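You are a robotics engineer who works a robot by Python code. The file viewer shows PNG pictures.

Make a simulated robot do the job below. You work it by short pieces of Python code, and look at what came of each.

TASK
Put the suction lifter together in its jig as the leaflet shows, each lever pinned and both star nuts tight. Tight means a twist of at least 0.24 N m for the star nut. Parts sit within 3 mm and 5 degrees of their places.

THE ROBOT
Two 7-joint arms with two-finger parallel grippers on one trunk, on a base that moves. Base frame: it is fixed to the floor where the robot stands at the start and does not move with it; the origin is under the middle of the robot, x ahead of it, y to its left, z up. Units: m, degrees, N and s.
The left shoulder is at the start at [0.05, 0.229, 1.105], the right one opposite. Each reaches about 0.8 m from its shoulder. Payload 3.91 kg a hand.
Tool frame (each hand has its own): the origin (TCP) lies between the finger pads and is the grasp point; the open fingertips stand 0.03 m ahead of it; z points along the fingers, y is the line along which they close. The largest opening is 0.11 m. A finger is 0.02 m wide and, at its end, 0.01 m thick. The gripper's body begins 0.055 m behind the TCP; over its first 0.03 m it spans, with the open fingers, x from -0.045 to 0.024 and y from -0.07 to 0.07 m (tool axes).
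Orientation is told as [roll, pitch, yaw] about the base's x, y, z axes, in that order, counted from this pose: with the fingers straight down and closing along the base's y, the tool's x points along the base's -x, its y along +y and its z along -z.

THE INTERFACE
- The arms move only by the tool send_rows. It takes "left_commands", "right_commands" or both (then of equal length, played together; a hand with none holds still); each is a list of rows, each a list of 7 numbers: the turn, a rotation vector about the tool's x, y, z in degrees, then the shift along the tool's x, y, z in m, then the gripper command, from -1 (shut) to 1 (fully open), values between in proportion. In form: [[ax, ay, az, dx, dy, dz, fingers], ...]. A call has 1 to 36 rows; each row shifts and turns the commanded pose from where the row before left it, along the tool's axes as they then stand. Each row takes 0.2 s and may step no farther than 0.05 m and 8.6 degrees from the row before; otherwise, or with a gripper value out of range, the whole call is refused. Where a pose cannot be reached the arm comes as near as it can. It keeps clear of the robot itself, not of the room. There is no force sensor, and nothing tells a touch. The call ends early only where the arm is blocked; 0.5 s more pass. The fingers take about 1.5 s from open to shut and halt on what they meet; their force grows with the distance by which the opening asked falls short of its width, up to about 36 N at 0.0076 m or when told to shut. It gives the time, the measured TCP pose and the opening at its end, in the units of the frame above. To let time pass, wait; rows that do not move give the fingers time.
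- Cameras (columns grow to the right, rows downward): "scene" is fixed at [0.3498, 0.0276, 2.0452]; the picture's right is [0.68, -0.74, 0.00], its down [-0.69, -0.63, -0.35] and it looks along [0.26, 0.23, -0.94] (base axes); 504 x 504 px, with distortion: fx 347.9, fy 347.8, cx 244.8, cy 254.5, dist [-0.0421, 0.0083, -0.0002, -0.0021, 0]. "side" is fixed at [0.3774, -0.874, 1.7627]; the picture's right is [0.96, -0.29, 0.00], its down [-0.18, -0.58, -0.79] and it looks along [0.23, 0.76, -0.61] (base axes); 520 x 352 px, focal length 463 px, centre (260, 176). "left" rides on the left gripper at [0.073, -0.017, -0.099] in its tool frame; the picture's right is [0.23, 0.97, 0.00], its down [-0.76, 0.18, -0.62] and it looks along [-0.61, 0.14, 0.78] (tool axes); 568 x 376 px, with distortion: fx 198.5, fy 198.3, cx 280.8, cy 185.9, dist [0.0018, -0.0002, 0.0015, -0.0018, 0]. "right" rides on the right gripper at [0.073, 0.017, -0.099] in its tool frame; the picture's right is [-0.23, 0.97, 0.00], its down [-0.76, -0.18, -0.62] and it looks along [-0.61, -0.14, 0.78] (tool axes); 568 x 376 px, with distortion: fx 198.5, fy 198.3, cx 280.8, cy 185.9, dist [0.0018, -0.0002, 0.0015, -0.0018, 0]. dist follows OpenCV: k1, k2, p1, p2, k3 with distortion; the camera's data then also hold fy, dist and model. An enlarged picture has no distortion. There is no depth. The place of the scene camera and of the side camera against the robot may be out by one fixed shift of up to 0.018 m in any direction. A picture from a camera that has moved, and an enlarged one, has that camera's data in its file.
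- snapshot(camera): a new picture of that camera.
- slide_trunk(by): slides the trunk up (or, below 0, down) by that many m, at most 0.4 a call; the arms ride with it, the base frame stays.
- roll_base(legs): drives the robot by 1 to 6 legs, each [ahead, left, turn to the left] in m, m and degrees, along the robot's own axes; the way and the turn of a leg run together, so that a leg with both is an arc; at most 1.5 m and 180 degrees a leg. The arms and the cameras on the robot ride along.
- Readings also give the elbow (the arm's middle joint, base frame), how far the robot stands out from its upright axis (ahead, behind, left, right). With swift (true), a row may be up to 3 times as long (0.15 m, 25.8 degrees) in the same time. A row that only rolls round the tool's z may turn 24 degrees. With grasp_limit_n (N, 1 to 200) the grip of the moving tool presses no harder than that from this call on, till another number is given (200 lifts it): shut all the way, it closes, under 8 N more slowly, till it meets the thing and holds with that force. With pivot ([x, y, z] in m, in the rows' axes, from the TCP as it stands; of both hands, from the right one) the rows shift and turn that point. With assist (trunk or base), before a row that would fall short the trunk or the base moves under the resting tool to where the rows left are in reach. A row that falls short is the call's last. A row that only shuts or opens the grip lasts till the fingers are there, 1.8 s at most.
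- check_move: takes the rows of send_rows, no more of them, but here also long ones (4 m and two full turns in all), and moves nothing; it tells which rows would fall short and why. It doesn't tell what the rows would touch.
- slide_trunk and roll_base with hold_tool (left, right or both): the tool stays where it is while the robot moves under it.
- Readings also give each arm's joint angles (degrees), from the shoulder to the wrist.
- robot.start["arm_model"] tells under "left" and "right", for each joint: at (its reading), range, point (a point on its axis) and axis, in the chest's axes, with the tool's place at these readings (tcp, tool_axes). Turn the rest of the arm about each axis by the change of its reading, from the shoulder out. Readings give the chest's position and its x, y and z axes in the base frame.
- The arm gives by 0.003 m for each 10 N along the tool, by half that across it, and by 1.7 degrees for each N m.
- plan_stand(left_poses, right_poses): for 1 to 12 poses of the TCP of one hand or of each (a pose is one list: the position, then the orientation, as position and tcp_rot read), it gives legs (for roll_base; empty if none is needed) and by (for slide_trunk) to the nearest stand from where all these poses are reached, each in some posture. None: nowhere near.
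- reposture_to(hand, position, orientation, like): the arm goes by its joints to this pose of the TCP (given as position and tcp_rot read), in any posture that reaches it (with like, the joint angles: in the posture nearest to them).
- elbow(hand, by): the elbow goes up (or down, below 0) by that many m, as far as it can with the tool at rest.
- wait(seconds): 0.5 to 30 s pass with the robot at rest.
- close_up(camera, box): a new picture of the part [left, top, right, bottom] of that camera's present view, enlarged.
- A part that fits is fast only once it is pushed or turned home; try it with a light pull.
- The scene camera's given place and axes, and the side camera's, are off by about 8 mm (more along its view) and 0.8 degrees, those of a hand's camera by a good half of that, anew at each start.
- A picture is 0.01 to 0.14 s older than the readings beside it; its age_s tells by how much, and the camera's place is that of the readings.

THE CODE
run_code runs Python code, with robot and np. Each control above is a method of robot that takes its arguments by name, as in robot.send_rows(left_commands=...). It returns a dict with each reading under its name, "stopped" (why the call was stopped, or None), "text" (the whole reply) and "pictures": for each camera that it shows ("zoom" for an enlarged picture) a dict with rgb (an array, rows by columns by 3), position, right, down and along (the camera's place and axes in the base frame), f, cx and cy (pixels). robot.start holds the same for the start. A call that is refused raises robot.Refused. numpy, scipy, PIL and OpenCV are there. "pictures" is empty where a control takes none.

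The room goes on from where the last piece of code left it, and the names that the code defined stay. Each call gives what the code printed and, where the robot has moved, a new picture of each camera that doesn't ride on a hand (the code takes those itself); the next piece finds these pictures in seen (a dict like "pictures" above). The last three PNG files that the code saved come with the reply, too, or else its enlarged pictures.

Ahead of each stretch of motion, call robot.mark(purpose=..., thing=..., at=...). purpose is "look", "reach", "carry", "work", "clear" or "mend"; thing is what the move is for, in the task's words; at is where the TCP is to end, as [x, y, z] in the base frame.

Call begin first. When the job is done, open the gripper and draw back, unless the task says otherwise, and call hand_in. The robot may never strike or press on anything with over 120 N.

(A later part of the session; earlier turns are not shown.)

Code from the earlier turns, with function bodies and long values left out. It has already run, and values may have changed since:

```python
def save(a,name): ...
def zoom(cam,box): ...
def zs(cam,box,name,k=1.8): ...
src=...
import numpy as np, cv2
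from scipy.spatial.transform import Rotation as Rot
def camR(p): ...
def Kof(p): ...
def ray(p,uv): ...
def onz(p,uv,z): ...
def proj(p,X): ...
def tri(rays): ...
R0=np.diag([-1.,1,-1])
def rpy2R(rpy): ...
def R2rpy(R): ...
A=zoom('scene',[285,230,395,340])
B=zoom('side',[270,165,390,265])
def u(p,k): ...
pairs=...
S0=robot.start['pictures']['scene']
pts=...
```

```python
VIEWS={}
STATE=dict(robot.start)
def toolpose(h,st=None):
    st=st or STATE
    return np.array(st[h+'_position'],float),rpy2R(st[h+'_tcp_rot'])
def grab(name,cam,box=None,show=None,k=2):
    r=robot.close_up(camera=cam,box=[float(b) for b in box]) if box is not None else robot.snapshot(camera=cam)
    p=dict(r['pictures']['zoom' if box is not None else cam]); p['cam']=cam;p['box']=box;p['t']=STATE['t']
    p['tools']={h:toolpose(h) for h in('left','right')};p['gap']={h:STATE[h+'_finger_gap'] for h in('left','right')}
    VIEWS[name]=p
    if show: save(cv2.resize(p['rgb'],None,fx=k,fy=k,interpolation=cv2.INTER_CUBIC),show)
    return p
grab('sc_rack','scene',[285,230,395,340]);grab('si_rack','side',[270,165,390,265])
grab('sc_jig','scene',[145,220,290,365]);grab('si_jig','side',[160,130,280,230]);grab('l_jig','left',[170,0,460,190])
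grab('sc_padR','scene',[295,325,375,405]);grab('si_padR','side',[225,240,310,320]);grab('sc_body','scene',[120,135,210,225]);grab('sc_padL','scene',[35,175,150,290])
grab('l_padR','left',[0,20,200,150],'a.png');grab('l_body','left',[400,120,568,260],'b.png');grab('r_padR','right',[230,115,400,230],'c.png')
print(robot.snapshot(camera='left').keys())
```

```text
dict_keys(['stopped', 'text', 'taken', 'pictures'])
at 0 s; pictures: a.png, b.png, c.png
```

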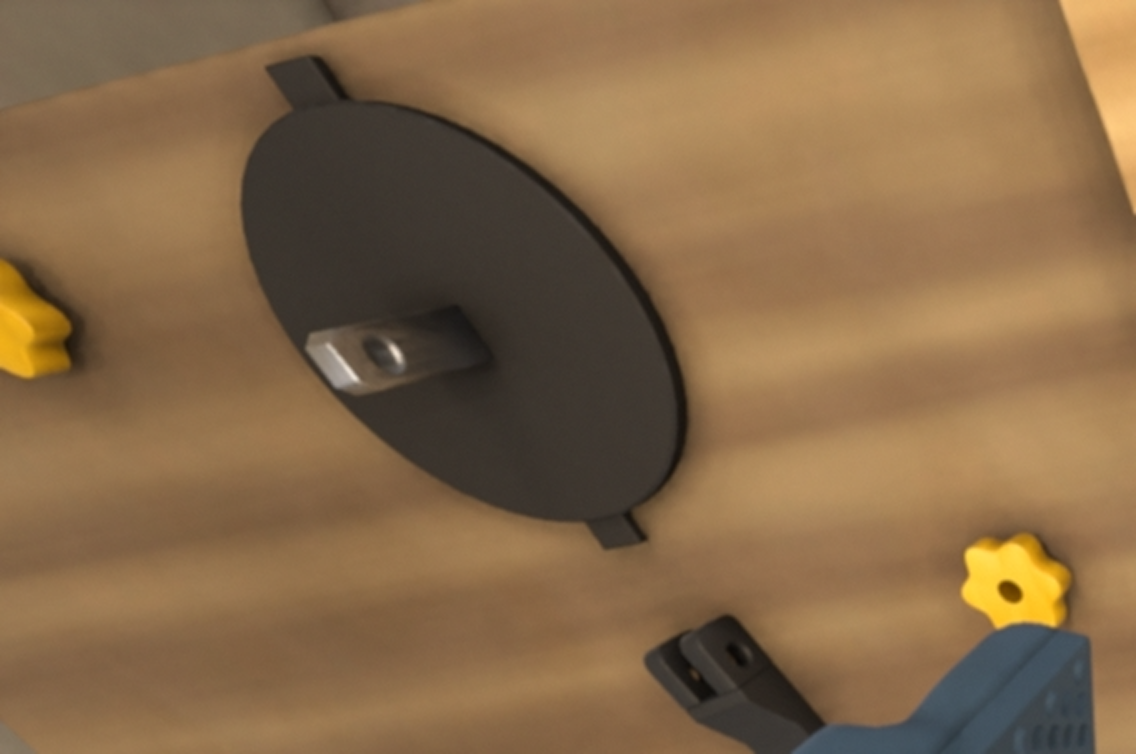

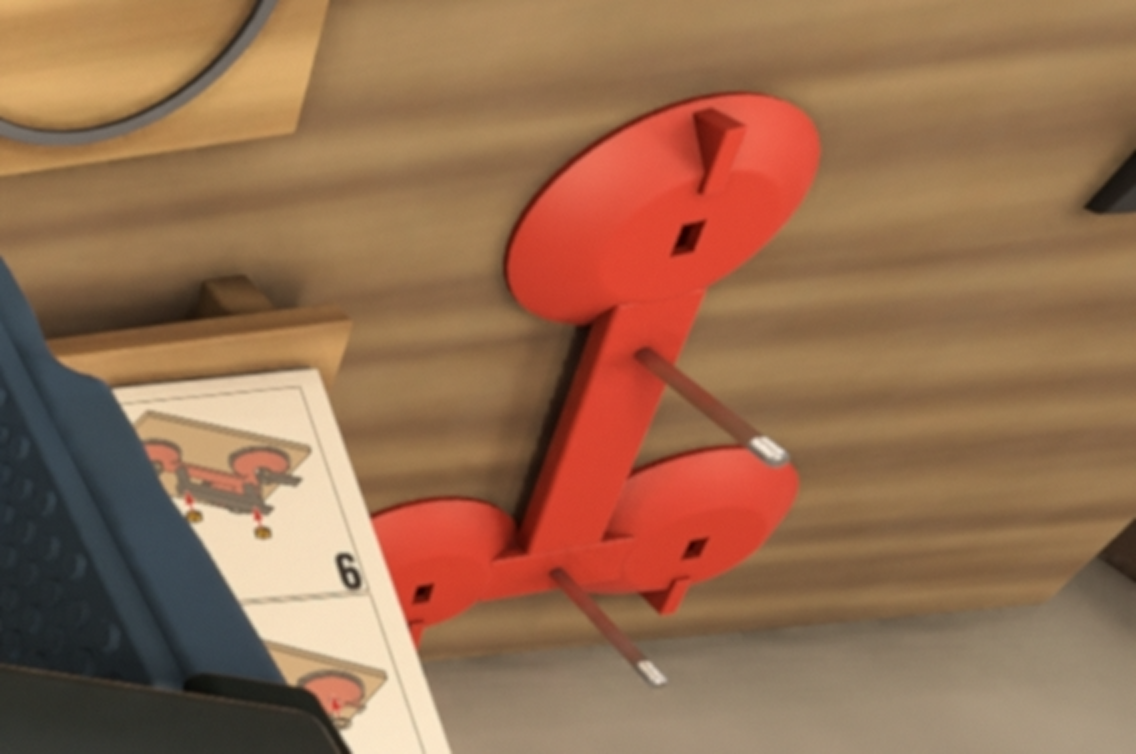

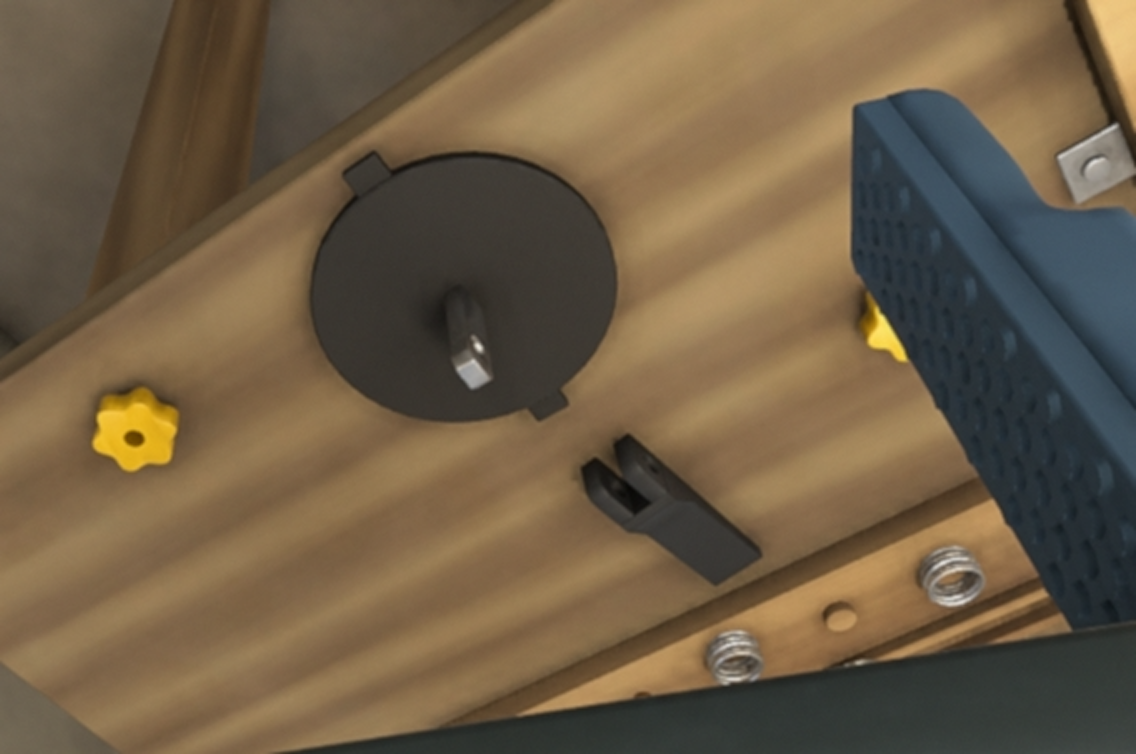

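```python
grab('r_jig','right',[370,0,568,160],'a.png');grab('l_padL','left',[440,0,568,90],'b.png');grab('si_body','side',[70,70,240,130],'c.png')
```

```text
at 0 s; pictures: a.png, b.png, c.png
```

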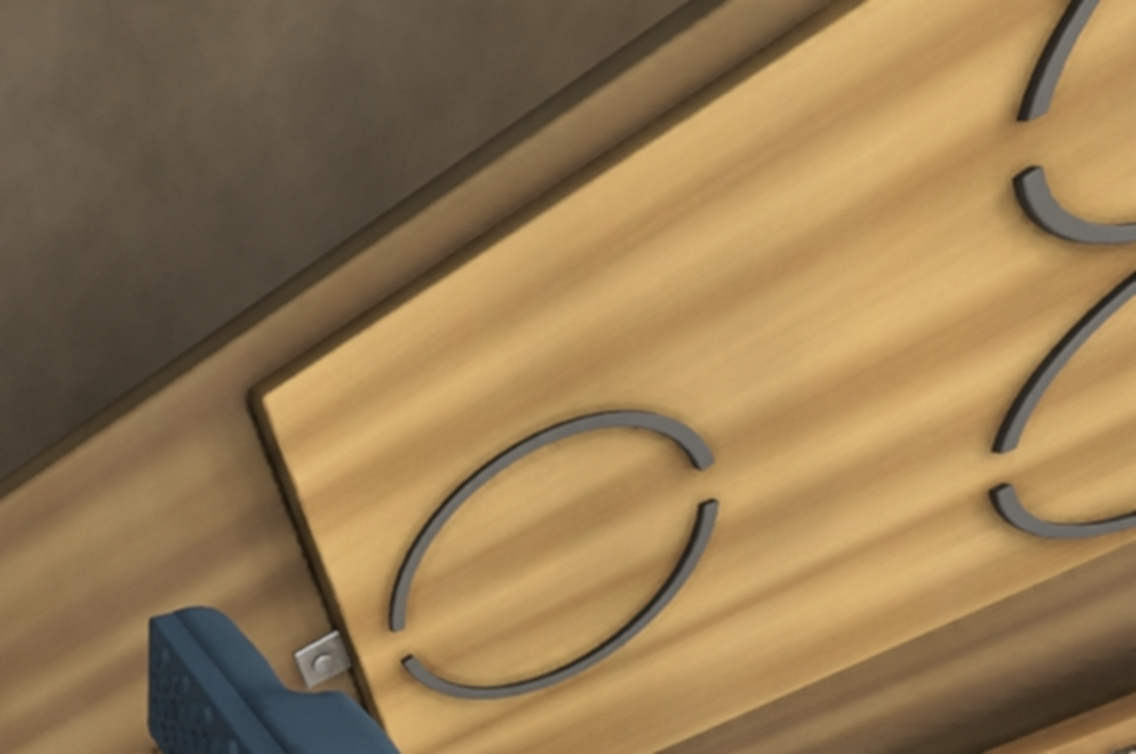

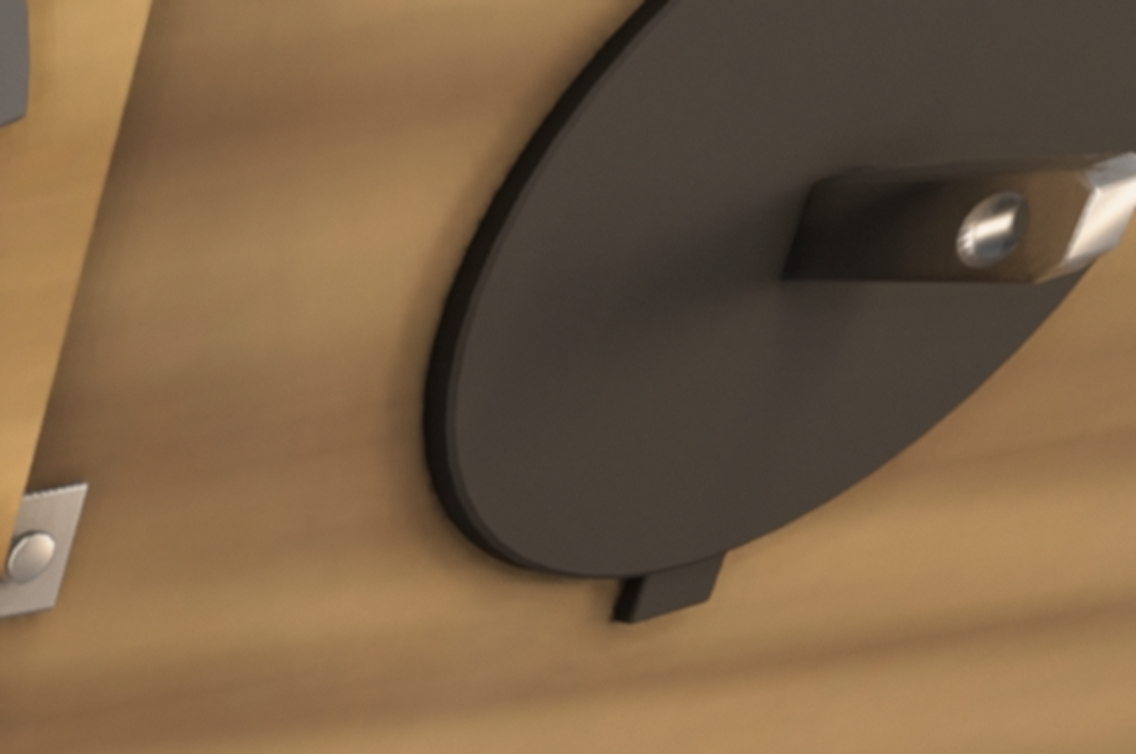

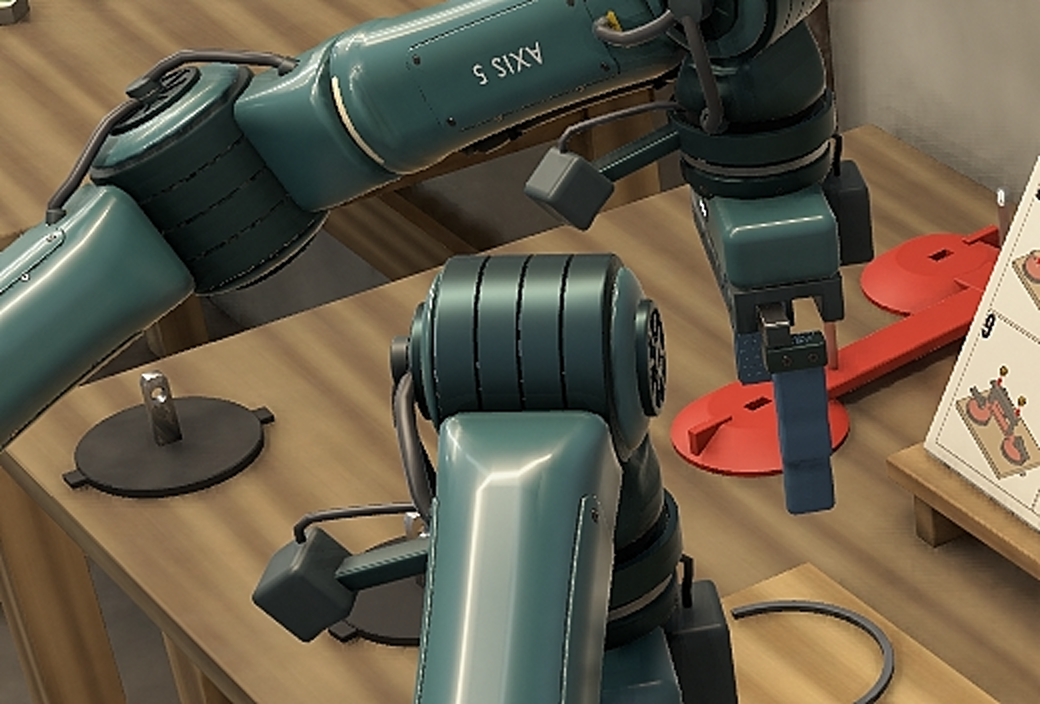

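```python
grab('l_f1','left',[140,110,230,170]);grab('l_f2','left',[310,150,400,210])
grab('r_f1','right',[160,150,250,210],'a.png');grab('r_f2','right',[335,115,425,175],'b.png')
grab('si_fing','side',[150,85,240,225],'c.png',2.5)
```

```text
at 0 s; pictures: a.png, b.png, c.png
```

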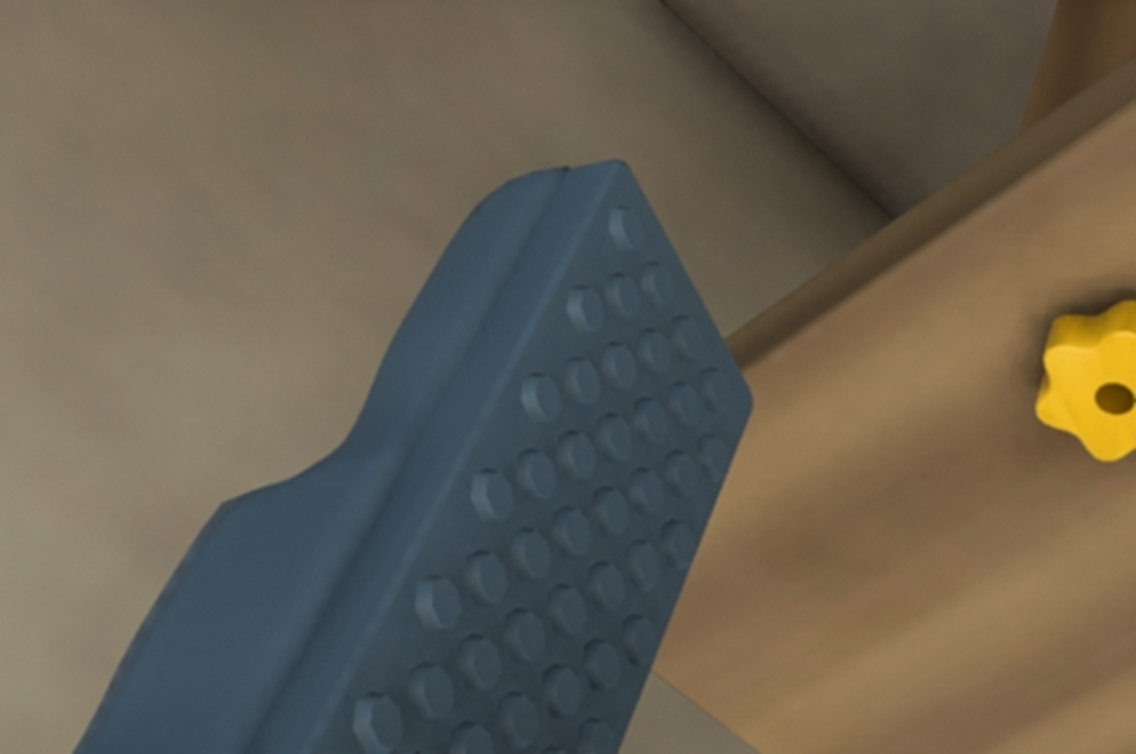

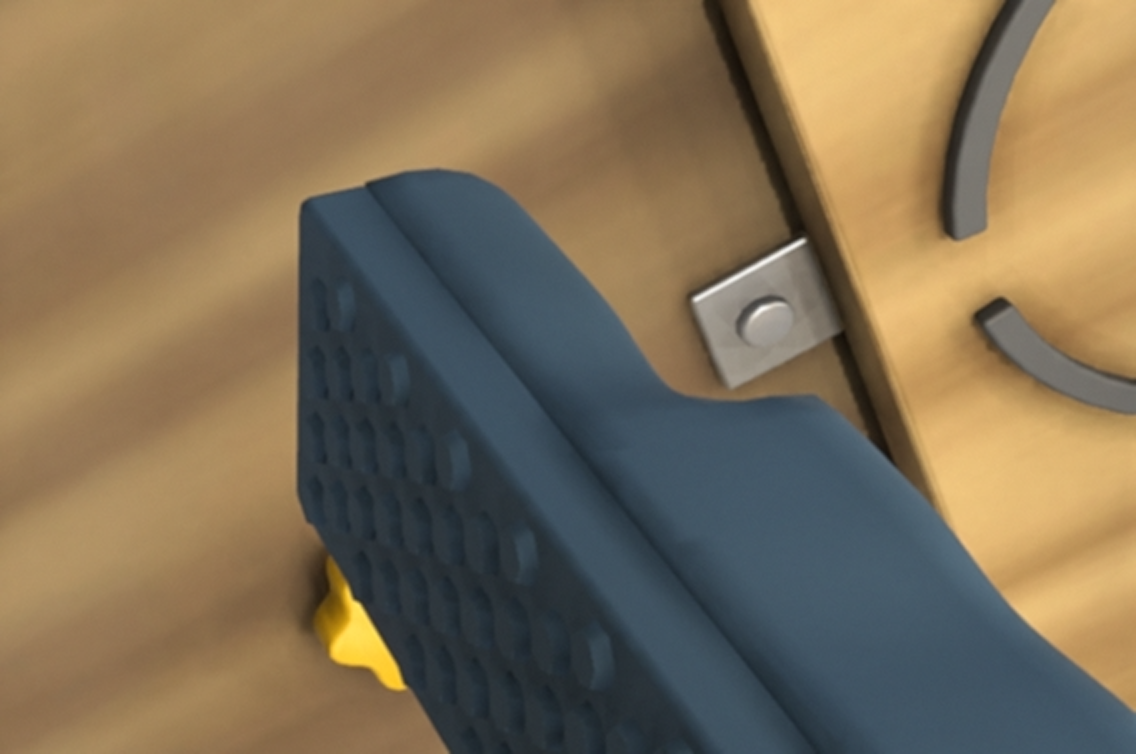

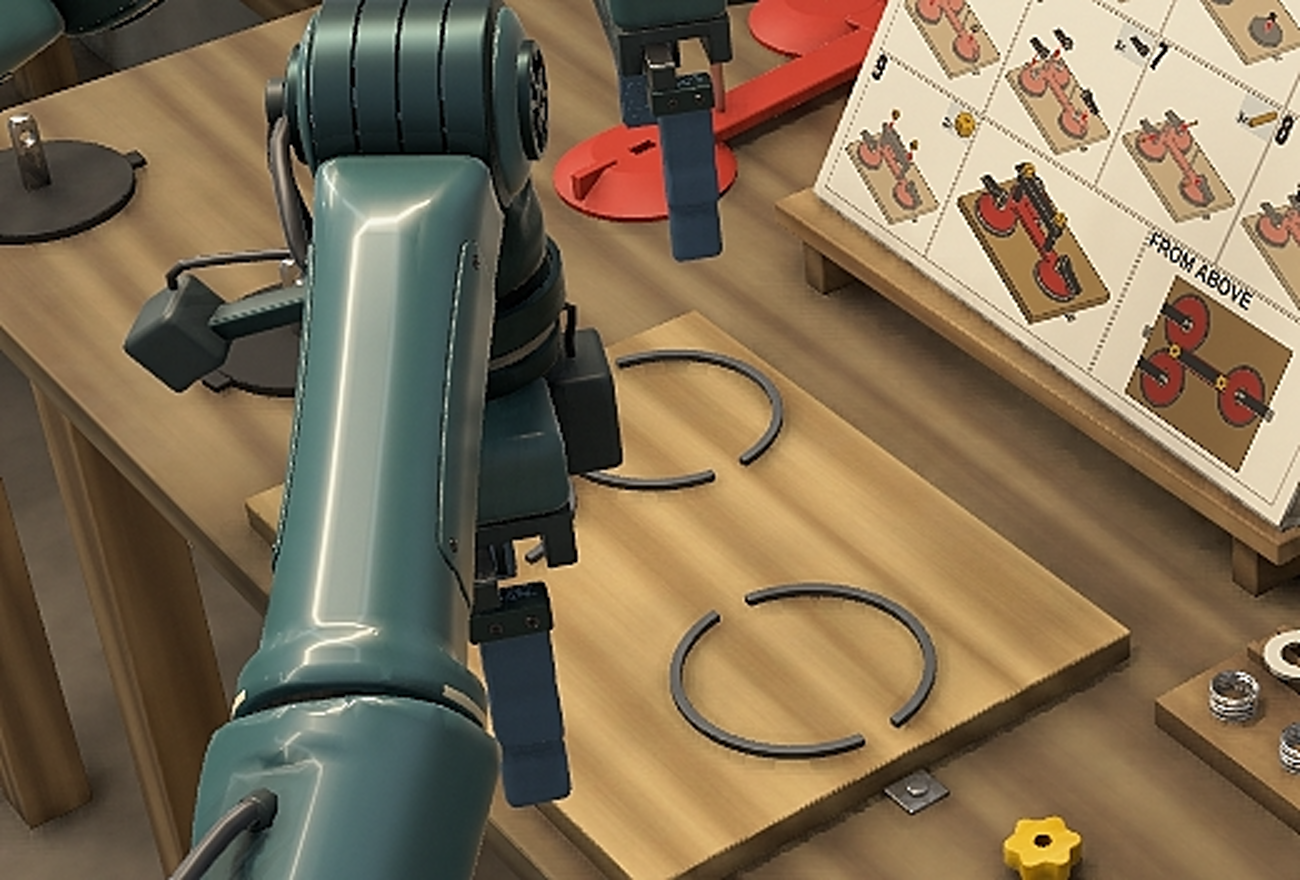

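```python
from scipy.optimize import least_squares
CAL={c:np.zeros(6) for c in('scene','side','left','right')}
def cor(p,cal=None,dv=None):
    c=(cal or CAL)[p['cam']]; R=camR(p); q=dict(p)
    Rn=R@Rot.from_rotvec(c[:3]).as_matrix(); pos=np.array(p['position'])+R@c[3:]
    q['position']=pos;q['right'],q['down'],q['along']=Rn.T; return q
OBS=[]
def ob(view,k,**pts):
    for n,uv in pts.items(): OBS.append((view,n,(np.array(uv,float)+.5)/k))
ob('sc_rack',1.8,h1=(301,129),h2=(660,232),w1=(155,279),w2=(394,357),w3=(656,453),p1=(581,504),p2=(675,535),p3=(767,566),peg=(344,443),rackFR=(843,467),rackNR=(802,656),nut1=(71,659),levA=(343,552),rackNL=(43,406))
ob('si_rack',2,h1=(491,80),h2=(785,261),w1=(298,169),w2=(479,297),w3=(694,469),p1=(569,431),p2=(646,487),p3=(728,545),peg=(386,340),rackFR=(888,563),rackNR=(735,677),nut1=(9,379),levA=(334,432),rackNL=(135,222))
ob('l_jig',2,jigNR=(53,44),jigFR=(276,669),jigFL=(950,570),screwR=(171,423),screwL=(1041,263),nut1=(32,485),Snr=(212,404),Sfr=(228,443),Snl=(466,356),Sfl=(473,399),Nnr=(696,129),Nfr=(696,186),Nnl=(1031,58),Nfl=(1015,122),Fnr=(686,461),Ffr=(686,499),Fnl=(948,417),Ffl=(938,459))
ob('sc_jig',1.8,jigNR=(686,781),jigFR=(845,305),jigFL=(233,103),jigNL=(33,544),screwR=(788,547),Snr=(731,538),Sfr=(745,507),Snl=(526,467),Sfl=(540,436),Nnr=(316,517),Nfr=(331,486),Nnl=(117,447),Nfl=(131,416))
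ob('si_jig',2,jigNR=(342,682),jigFR=(882,392),jigFL=(395,32),screwR=(644,566),nut1=(783,625),Snr=(583,511),Sfr=(619,491),Snl=(418,371),Sfl=(455,354),Fnr=(415,214),Ffr=(449,199),Ffl=(310,89))
ob('r_jig',2,jigNR=(263,398),screwR=(322,665),Snr=(398,629),Sfr=(410,659),Snl=(707,467),Sfl=(711,504),Nnr=(1035,119),Nfr=(1034,169),Fnr=(1007,450),Ffr=(1006,487))
ob('r_padR',2,nut2=(134,438),screwR=(1096,168),peg=(841,618),stemR=(473,373),levA=(761,553))
ob('sc_padR',1.8,nut2=(753,577),stemR=(346,297))
ob('si_padR',2,nut2=(695,568),stemR=(449,119))
ob('l_padR',2,stemR=(326,365),nut1=(1010,591))
ob('sc_body',1.8,slotS=(294,709),slotA=(311,212),slotB=(620,270),studS=(298,469),studT=(426,130))
ob('l_body',2,slotS=(689,238),slotA=(695,547),slotB=(423,592),studS=(777,459),studT=(657,681))
ob('si_body',2,slotS=(758,403),slotA=(941,255),stemL1=(151,375))
ob('sc_padL',1.8,stemL1=(156,615),stemL2=(706,692))
ob('l_padL',2,stemL2=(1118,203))
FOBS=[('l_f1','left',1,-1,(655,252)),('l_f1','left',-1,-1,(669,562)),('l_f2','left',1,1,(458,156)),('l_f2','left',-1,1,(329,405)),
('r_f1','right',1,-1,(623,157)),('r_f1','right',-1,-1,(754,403)),('r_f2','right',1,1,(301,201)),('r_f2','right',-1,1,(298,500))]
names=sorted({o[1] for o in OBS if sum(1 for q in OBS if q[1]==o[1])>1})
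P0={n:tri([ray(VIEWS[v],uv) for v,m,uv in OBS if m==n])[0] for n in names}
cams=['scene','side','left','right']
def unpack(x):
    cal={c:x[6*i:6*i+6] for i,c in enumerate(cams)};return cal,x[24:27],{n:x[27+3*i:30+3*i] for i,n in enumerate(names)}
def res(x,verbose=False):
    cal,fg,P=unpack(x);out=[];CV={v:cor(VIEWS[v],cal) for v in {o[0] for o in OBS}|{o[0] for o in FOBS}}
    for v,n,uv in OBS:
        if n in P:
            e=proj(CV[v],P[n])[0]-uv; out+=list(e/0.8)
            if verbose and np.abs(e).max()>1.2: print(v,n,e)
    for v,h,sx,sy,uv in FOBS:
        p,R=VIEWS[v]['tools'][h];X=p+R@np.array([sx*fg[0],sy*(VIEWS[v]['gap'][h]/2+fg[1]),fg[2]])
        e=proj(CV[v],X)[0]-(np.array(uv)+.5)/2; out+=list(e/2.)
        if verbose: print(v,sx,sy,e)
    for c in cams:
        s=(0.014,0.012) if c in('scene','side') else (0.006,0.004)
        out+=list(cal[c][:3]/s[0])+list(cal[c][3:]/s[1])
    out+=list((fg-[.01,0,.03])/[.001,.0005,.001])
    for grp in (['jigNR','jigFR','jigFL','jigNL'],[n for n in names if len(n)==3 and n[0] in'SNF'],['nut1','nut2'],['stemR','stemL1','stemL2'],['slotS','slotA','slotB'],['h1','h2'],['rackFR','rackNR','rackNL']):
        zz=np.array([P[n][2] for n in grp]);out+=list((zz-zz.mean())/.0004)
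    return np.array(out)
x0=np.r_[np.zeros(24),[.01,0,.03],np.concatenate([P0[n] for n in names])]
s=least_squares(res,x0,loss='soft_l1',x_scale=0.001)
res(s.x,True);cal,fg,P=unpack(s.x);CAL.update({c:cal[c].copy() for c in cams})
for c in cams: print(c,np.degrees(cal[c][:3]),cal[c][3:]*1000)
print(fg,s.cost)
for n in names: print(n,P[n])
cov=np.linalg.inv(s.jac.T@s.jac);print(np.sqrt(np.diag(cov))[:36]*1000)
```

```text
Traceback (most recent call last):
  File "code14", line 51, in <module>
    s=least_squares(res,x0,loss='soft_l1',x_scale=0.001)
  File "code14", line 48, in res
    zz=np.array([P[n][2] for n in grp]);out+=list((zz-zz.mean())/.0004)
                 ~^^^
KeyError: 'jigNL'
at 0 s; pictures: none, as the robot has not moved
```

```python
def res(x,verbose=False):
    cal,fg,P=unpack(x);out=[];CV={v:cor(VIEWS[v],cal) for v in {o[0] for o in OBS}|{o[0] for o in FOBS}}
    for v,n,uv in OBS:
        if n in P:
            e=proj(CV[v],P[n])[0]-uv; out+=list(e/0.8)
            if verbose and np.abs(e).max()>1.2: print(v,n,e)
    for v,h,sx,sy,uv in FOBS:
        p,R=VIEWS[v]['tools'][h];X=p+R@np.array([sx*fg[0],sy*(VIEWS[v]['gap'][h]/2+fg[1]),fg[2]])
        e=proj(CV[v],X)[0]-(np.array(uv)+.5)/2; out+=list(e/2.)
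        if verbose: print(v,sx,sy,e)
    for c in cams:
        s=(0.014,0.012) if c in('scene','side') else (0.006,0.004)
        out+=list(cal[c][:3]/s[0])+list(cal[c][3:]/s[1])
    out+=list((fg-[.01,0,.03])/[.001,.0005,.001])
    for grp in (['jigNR','jigFR','jigFL'],[n for n in names if len(n)==3 and n[0] in'SNF'],['nut1','nut2'],['stemR','stemL1','stemL2'],['slotS','slotA','slotB'],['h1','h2'],['rackFR','rackNR','rackNL']):
        zz=np.array([P[n][2] for n in grp]);out+=list((zz-zz.mean())/.0004)
    return np.array(out)
s=least_squares(res,x0,loss='soft_l1',x_scale=0.001,max_nfev=40)
res(s.x,True);cal,fg,P=unpack(s.x);CAL.update({c:cal[c].copy() for c in cams})
for c in cams: print(c,np.degrees(cal[c][:3]),cal[c][3:]*1000)
print(fg,s.cost)
for n in names: print(n,P[n])
cov=np.linalg.inv(s.jac.T@s.jac);print(np.sqrt(np.diag(cov))[:36]*1000)
```

```text
sc_jig Snr [1.5831 0.2514]
sc_jig Nnr [1.3171 0.034 ]
r_jig screwR [ 0.327  -1.4295]
sc_padL stemL2 [-0.5526  2.5661]
l_f1 1 -1 [-0.1534 -0.0003]
l_f1 -1 -1 [0.0922 0.0628]
l_f2 1 1 [-0.2834 -0.3703]
l_f2 -1 1 [0.5922 0.3891]
r_f1 1 -1 [-0.3453 -0.1702]
r_f1 -1 -1 [ 0.282  -1.4917]
r_f2 1 1 [0.1201 0.3473]
r_f2 -1 1 [-0.1587  0.8258]
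scene [ 0.7671 -0.2401  0.1283] [ 0.9364 12.3793 -0.9834]
side [-0.2068 -0.5251  0.1548] [-2.994   9.0934 -4.3097]
left [ 0.1654 -0.0493 -0.0812] [7.3127 0.0172 1.9797]
right [-0.5193 -0.205   0.2024] [-0.9465 -1.8016 -1.034 ]
[0.0096 0.0001 0.0299] 23.55056195158462
Ffl [0.521  0.5146 0.8376]
Ffr [0.5687 0.4005 0.8376]
Fnr [0.5509 0.3921 0.8377]
Nfl [0.3966 0.4615 0.8376]
Nfr [0.4444 0.3476 0.8376]
Nnl [0.3787 0.4542 0.8376]
Nnr [0.4276 0.3396 0.8376]
Sfl [0.5468 0.2797 0.8377]
Sfr [0.5949 0.1657 0.8375]
Snl [0.5287 0.2721 0.8377]
Snr [0.5772 0.1578 0.8375]
h1 [0.8828 0.1421 0.8786]
h2 [ 0.9502 -0.0045  0.8786]
jigFL [0.5741 0.5631 0.8322]
jigFR [0.7267 0.2029 0.8322]
jigNR [0.4598 0.0893 0.8322]
levA [0.7617 0.0095 0.8219]
nut1 [0.6405 0.0675 0.8339]
nut2 [ 0.6244 -0.2405  0.834 ]
p1 [ 0.8346 -0.0527  0.8597]
p2 [ 0.8501 -0.0904  0.8605]
p3 [ 0.8661 -0.1273  0.8601]
peg [0.7957 0.0398 0.8374]
rackFR [ 0.9378 -0.1298  0.8311]
rackNL [0.7214 0.1496 0.8311]
rackNR [ 0.8552 -0.1649  0.831 ]
screwR [0.5977 0.1336 0.8204]
slotA [0.7407 0.9275 0.8369]
slotB [0.808  0.8105 0.8369]
slotS [0.5779 0.7558 0.8369]
stemL1 [0.2049 0.8429 0.8735]
stemL2 [0.3521 0.6218 0.8736]
stemR [ 0.5975 -0.0987  0.8735]
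studS [0.6348 0.789  0.908 ]
studT [0.7743 0.8685 0.9089]
w1 [0.7971 0.1493 0.8434]
w2 [0.8401 0.0475 0.8434]
w3 [ 0.8858 -0.0648  0.8356]
[5.3924 4.0492 2.1677 4.9099 6.235  2.7784 2.4246 2.3665 2.6458 3.2887 3.662  3.8516 3.3058 2.2598 1.511  0.3945 0.78   1.3938 2.8106 1.7032 1.3867
 0.3019 0.7447 1.4132 0.1278 0.4637 0.9657 1.403  1.6916 2.0338 1.4232 1.1683 2.0381 1.3626 1.1112 2.0349]
at 0 s; pictures: none, as the robot has not moved
```

```python
grab('si_low','side',[0,150,260,352],'a.png',2);grab('sc_low','scene',[60,330,280,504],'b.png',1.8)
TH=np.radians(23.0);U=np.array([np.cos(TH),np.sin(TH),0]);V=np.array([-np.sin(TH),np.cos(TH),0]);Z=np.array([0,0,1.])
TR=np.c_[U,V,Z]
def W(u,v,z): return TR@np.array([u,v,z])
def T(p): return TR.T@np.array(p)
for n in names: print(n,T(P[n]))
S0['cam']='scene';Sc=cor(S0)
for k,(uv,z) in pts.items(): print(k,T(onz(Sc,uv,z-.022)))
```

```text
Ffl [0.6807 0.2701 0.8376]
Ffr [0.68   0.1464 0.8376]
Fnr [0.6603 0.1456 0.8377]
Nfl [0.5454 0.2698 0.8376]
Nfr [0.5449 0.1463 0.8376]
Nnl [0.526  0.2702 0.8376]
Nnr [0.5263 0.1455 0.8376]
Sfl [0.6126 0.0438 0.8377]
Sfr [ 0.6124 -0.0799  0.8375]
Snl [0.593  0.0439 0.8377]
Snr [ 0.593  -0.0803  0.8375]
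h1 [ 0.8682 -0.2141  0.8786]
h2 [ 0.8729 -0.3754  0.8786]
jigFL [0.7485 0.294  0.8322]
jigFR [ 0.7482 -0.0972  0.8322]
jigNR [ 0.4581 -0.0975  0.8322]
levA [ 0.7048 -0.2889  0.8219]
nut1 [ 0.616  -0.1881  0.8339]
nut2 [ 0.4808 -0.4654  0.834 ]
p1 [ 0.7477 -0.3746  0.8597]
p2 [ 0.7472 -0.4153  0.8605]
p3 [ 0.7475 -0.4556  0.8601]
peg [ 0.748  -0.2743  0.8374]
rackFR [ 0.8126 -0.4859  0.8311]
rackNL [ 0.7226 -0.1441  0.8311]
rackNR [ 0.7228 -0.4859  0.831 ]
screwR [ 0.6024 -0.1105  0.8204]
slotA [1.0442 0.5643 0.8369]
slotB [1.0604 0.4304 0.8369]
slotS [0.8273 0.4699 0.8369]
stemL1 [0.518  0.6958 0.8735]
stemL2 [0.567  0.4348 0.8736]
stemR [ 0.5114 -0.3243  0.8735]
studS [0.8927 0.4783 0.908 ]
studT [1.0521 0.4969 0.9089]
w1 [ 0.792  -0.174   0.8434]
w2 [ 0.7919 -0.2845  0.8434]
w3 [ 0.79   -0.4058  0.8356]
tblNL [0.4394 0.8172 0.816 ]
tblNR [ 0.4496 -0.6249  0.816 ]
tblFR [ 1.1649 -0.6208  0.816 ]
tblFL [1.1493 0.8211 0.816 ]
padR [ 0.5114 -0.3236  0.823 ]
padL1 [0.5185 0.6945 0.823 ]
padL2 [0.5707 0.4389 0.823 ]
levL [0.8061 0.6762 0.828 ]
levM [ 0.6575 -0.3067  0.828 ]
levR [ 0.9782 -0.5065  0.828 ]
nut1 [ 0.6143 -0.1861  0.833 ]
nut2 [ 0.4801 -0.4626  0.833 ]
bodyS [0.8243 0.4675 0.838 ]
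bodyA [1.0432 0.562  0.838 ]
bodyB [1.0573 0.4288 0.838 ]
jigNL [0.4603 0.2918 0.834 ]
jigNR [ 0.459  -0.0966  0.834 ]
jigFR [ 0.7472 -0.0962  0.834 ]
jigFL [0.7479 0.294  0.834 ]
ringS [ 0.604  -0.0166  0.834 ]
ringN [0.5359 0.209  0.834 ]
ringF [0.6739 0.2059 0.834 ]
leafBL [0.8537 0.3099 0.858 ]
leafBR [ 0.835  -0.1127  0.858 ]
at 0 s; pictures: a.png, b.png
```

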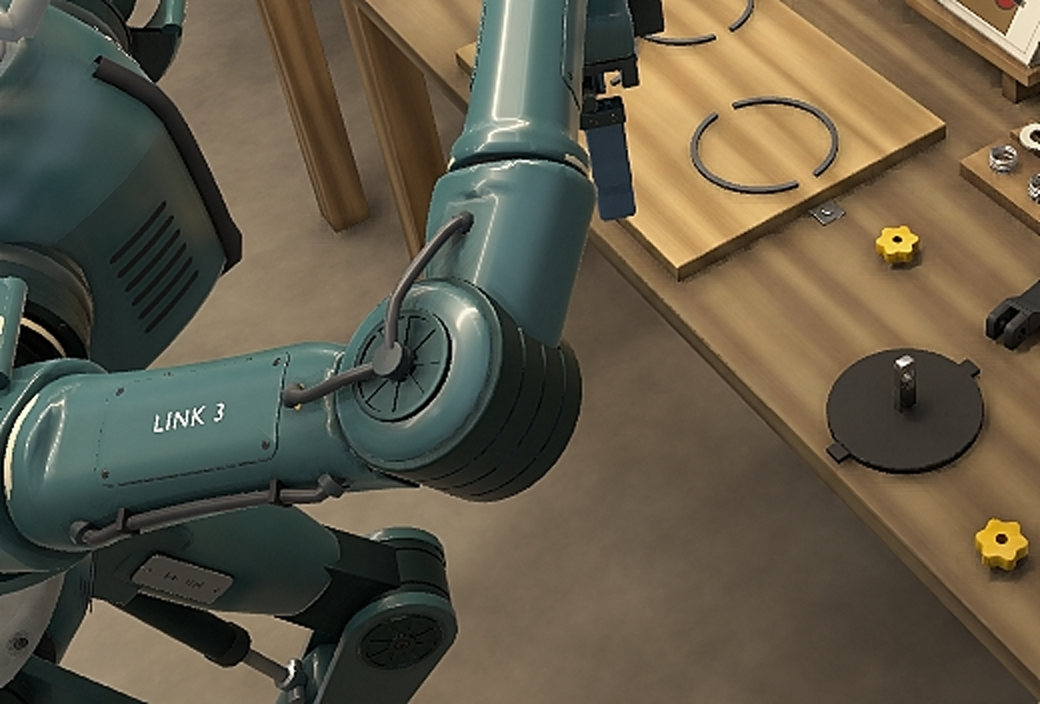

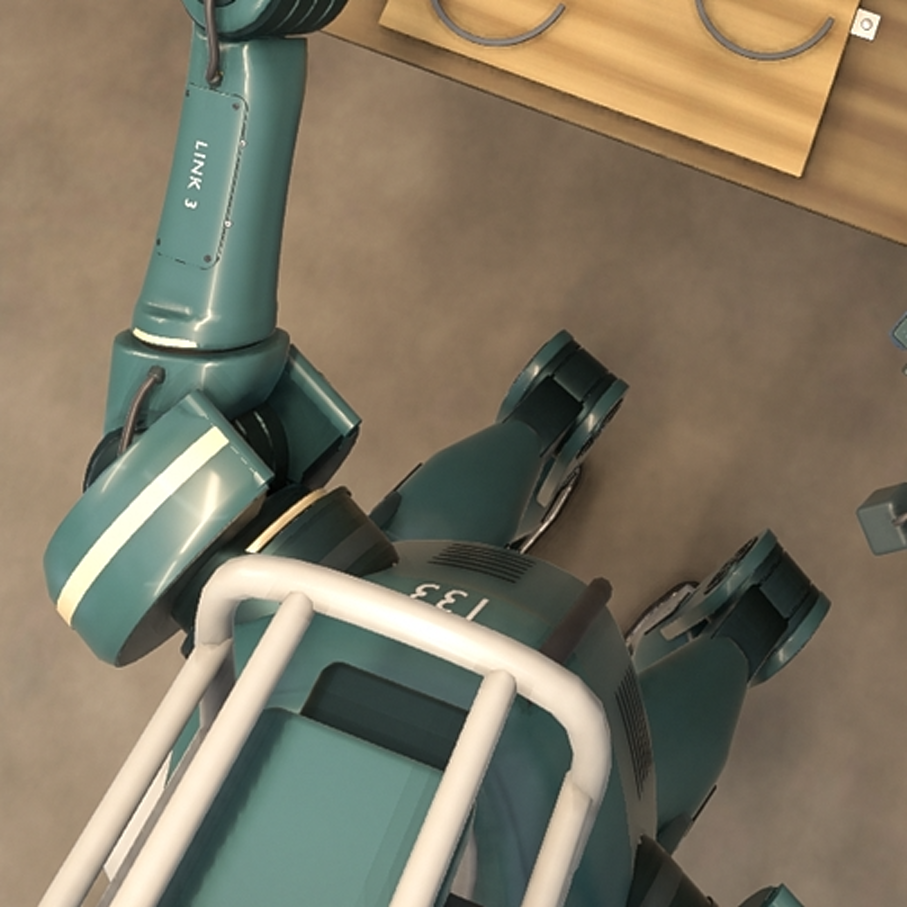

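```python
def cray(v,uv,k): return ray(cor(VIEWS[v]),(np.array(uv,float)+.5)/k)
print('knee',tri([cray('si_low',(400,640),2),cray('sc_low',(800,645),1.8)]))
print('chest',tri([cray('si_low',(235,255),2),cray('sc_low',(603,585),1.8)]))
AM=robot.start['arm_model']
class Arm:
    def __init__(s,h):
        m=AM[h];s.h=h;s.q0=np.radians(m['at']);s.lim=np.radians(m['range']);s.pt=np.array(m['point']);s.ax=np.array(m['axis']);s.ax/=np.linalg.norm(s.ax,axis=1)[:,None]
        s.tcp=np.array(m['tcp']);M=np.array(m['tool_axes']).T;u_,_,vt=np.linalg.svd(M);s.R=u_@vt
        s.K=[np.array([[0,-a[2],a[1]],[a[2],0,-a[0]],[-a[1],a[0],0]]) for a in s.ax];s.K2=[k@k for k in s.K]
    def fk(s,q,full=False):
        R=np.eye(3);t=np.zeros(3);A=[];Pp=[]
        for i in range(7):
            A.append(R@s.ax[i]);Pp.append(R@s.pt[i]+t)
            d=q[i]-s.q0[i];Ri=np.eye(3)+np.sin(d)*s.K[i]+(1-np.cos(d))*s.K2[i]
            t=t+R@(s.pt[i]-Ri@s.pt[i]);R=R@Ri
        p=R@s.tcp+t
        return (p,R@s.R,np.array(A),np.array(Pp)) if full else (p,R@s.R)
    def ik(s,p,R,q,it=60,center=0.0):
        q=np.array(q,float);lo=s.lim[:,0]+.01;hi=s.lim[:,1]-.01;mid=(lo+hi)/2;hr=(hi-lo)/2
        for k in range(it):
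            pp,RR,A,Pp=s.fk(q,True)
            e=np.r_[p-pp,0.3*Rot.from_matrix(R@RR.T).as_rotvec()]
            if np.linalg.norm(e)<2e-4 and (center==0 or k>it-15): break
            J=np.r_[np.cross(A,pp-Pp).T,0.3*A.T]
            free=np.ones(7)
            for _ in range(3):
                Jf=J*free;Jp=Jf.T@np.linalg.inv(Jf@Jf.T+1e-4*np.eye(6));dq=Jp@e
                if center and k<=it-15: dq+=free*((np.eye(7)-Jp@Jf)@(-center*((q-mid)/hr)**5))
                bad=((q<=lo)&(dq<0))|((q>=hi)&(dq>0))
                if not (bad&(free>0)).any(): break
                free[bad]=0
            m=np.abs(dq).max()
            if m>.3:dq*=.3/m
            q=np.clip(q+dq,lo,hi)
        pp,RR=s.fk(q);return q,np.linalg.norm(np.r_[p-pp,0.3*Rot.from_matrix(R@RR.T).as_rotvec()])
ARM={h:Arm(h) for h in('left','right')}
print(robot.plan_stand(left_poses=[list(W(.968,.487,.85))+[0,0,23]]))
print(robot.plan_stand(left_poses=[list(W(.518,.696,.88))+[0,0,23]]))
r=robot.check_move(left_commands=[[0,0,0,0,0,0.1,1]]);print(r)
```

```text
knee (array([ 0.2042, -0.1495,  0.7637]), [0.008790548020946698, 0.008790548020946694])
chest (array([ 0.1618, -0.0001,  1.0122]), [0.0006077119558171996, 0.000607711955817205])
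{'stopped': None, 'text': 'legs: [[0.075, 0.525, 0.0], [0.0, 0.0, -60.0]]\nby: -0.2', 'legs': [[0.075, 0.525, 0.0], [0.0, 0.0, -60.0]], 'by': -0.2, 'pictures': {}}
{'stopped': None, 'text': 'legs: [[0.0, 0.15, 0.0]]\nby: 0.0', 'legs': [[0.0, 0.15, 0.0]], 'by': 0.0, 'pictures': {}}
{'stopped': None, 'text': 'every row is in reach', 'every row is in reach': '', 'pictures': {}}
at 0 s; pictures: scene, side
```

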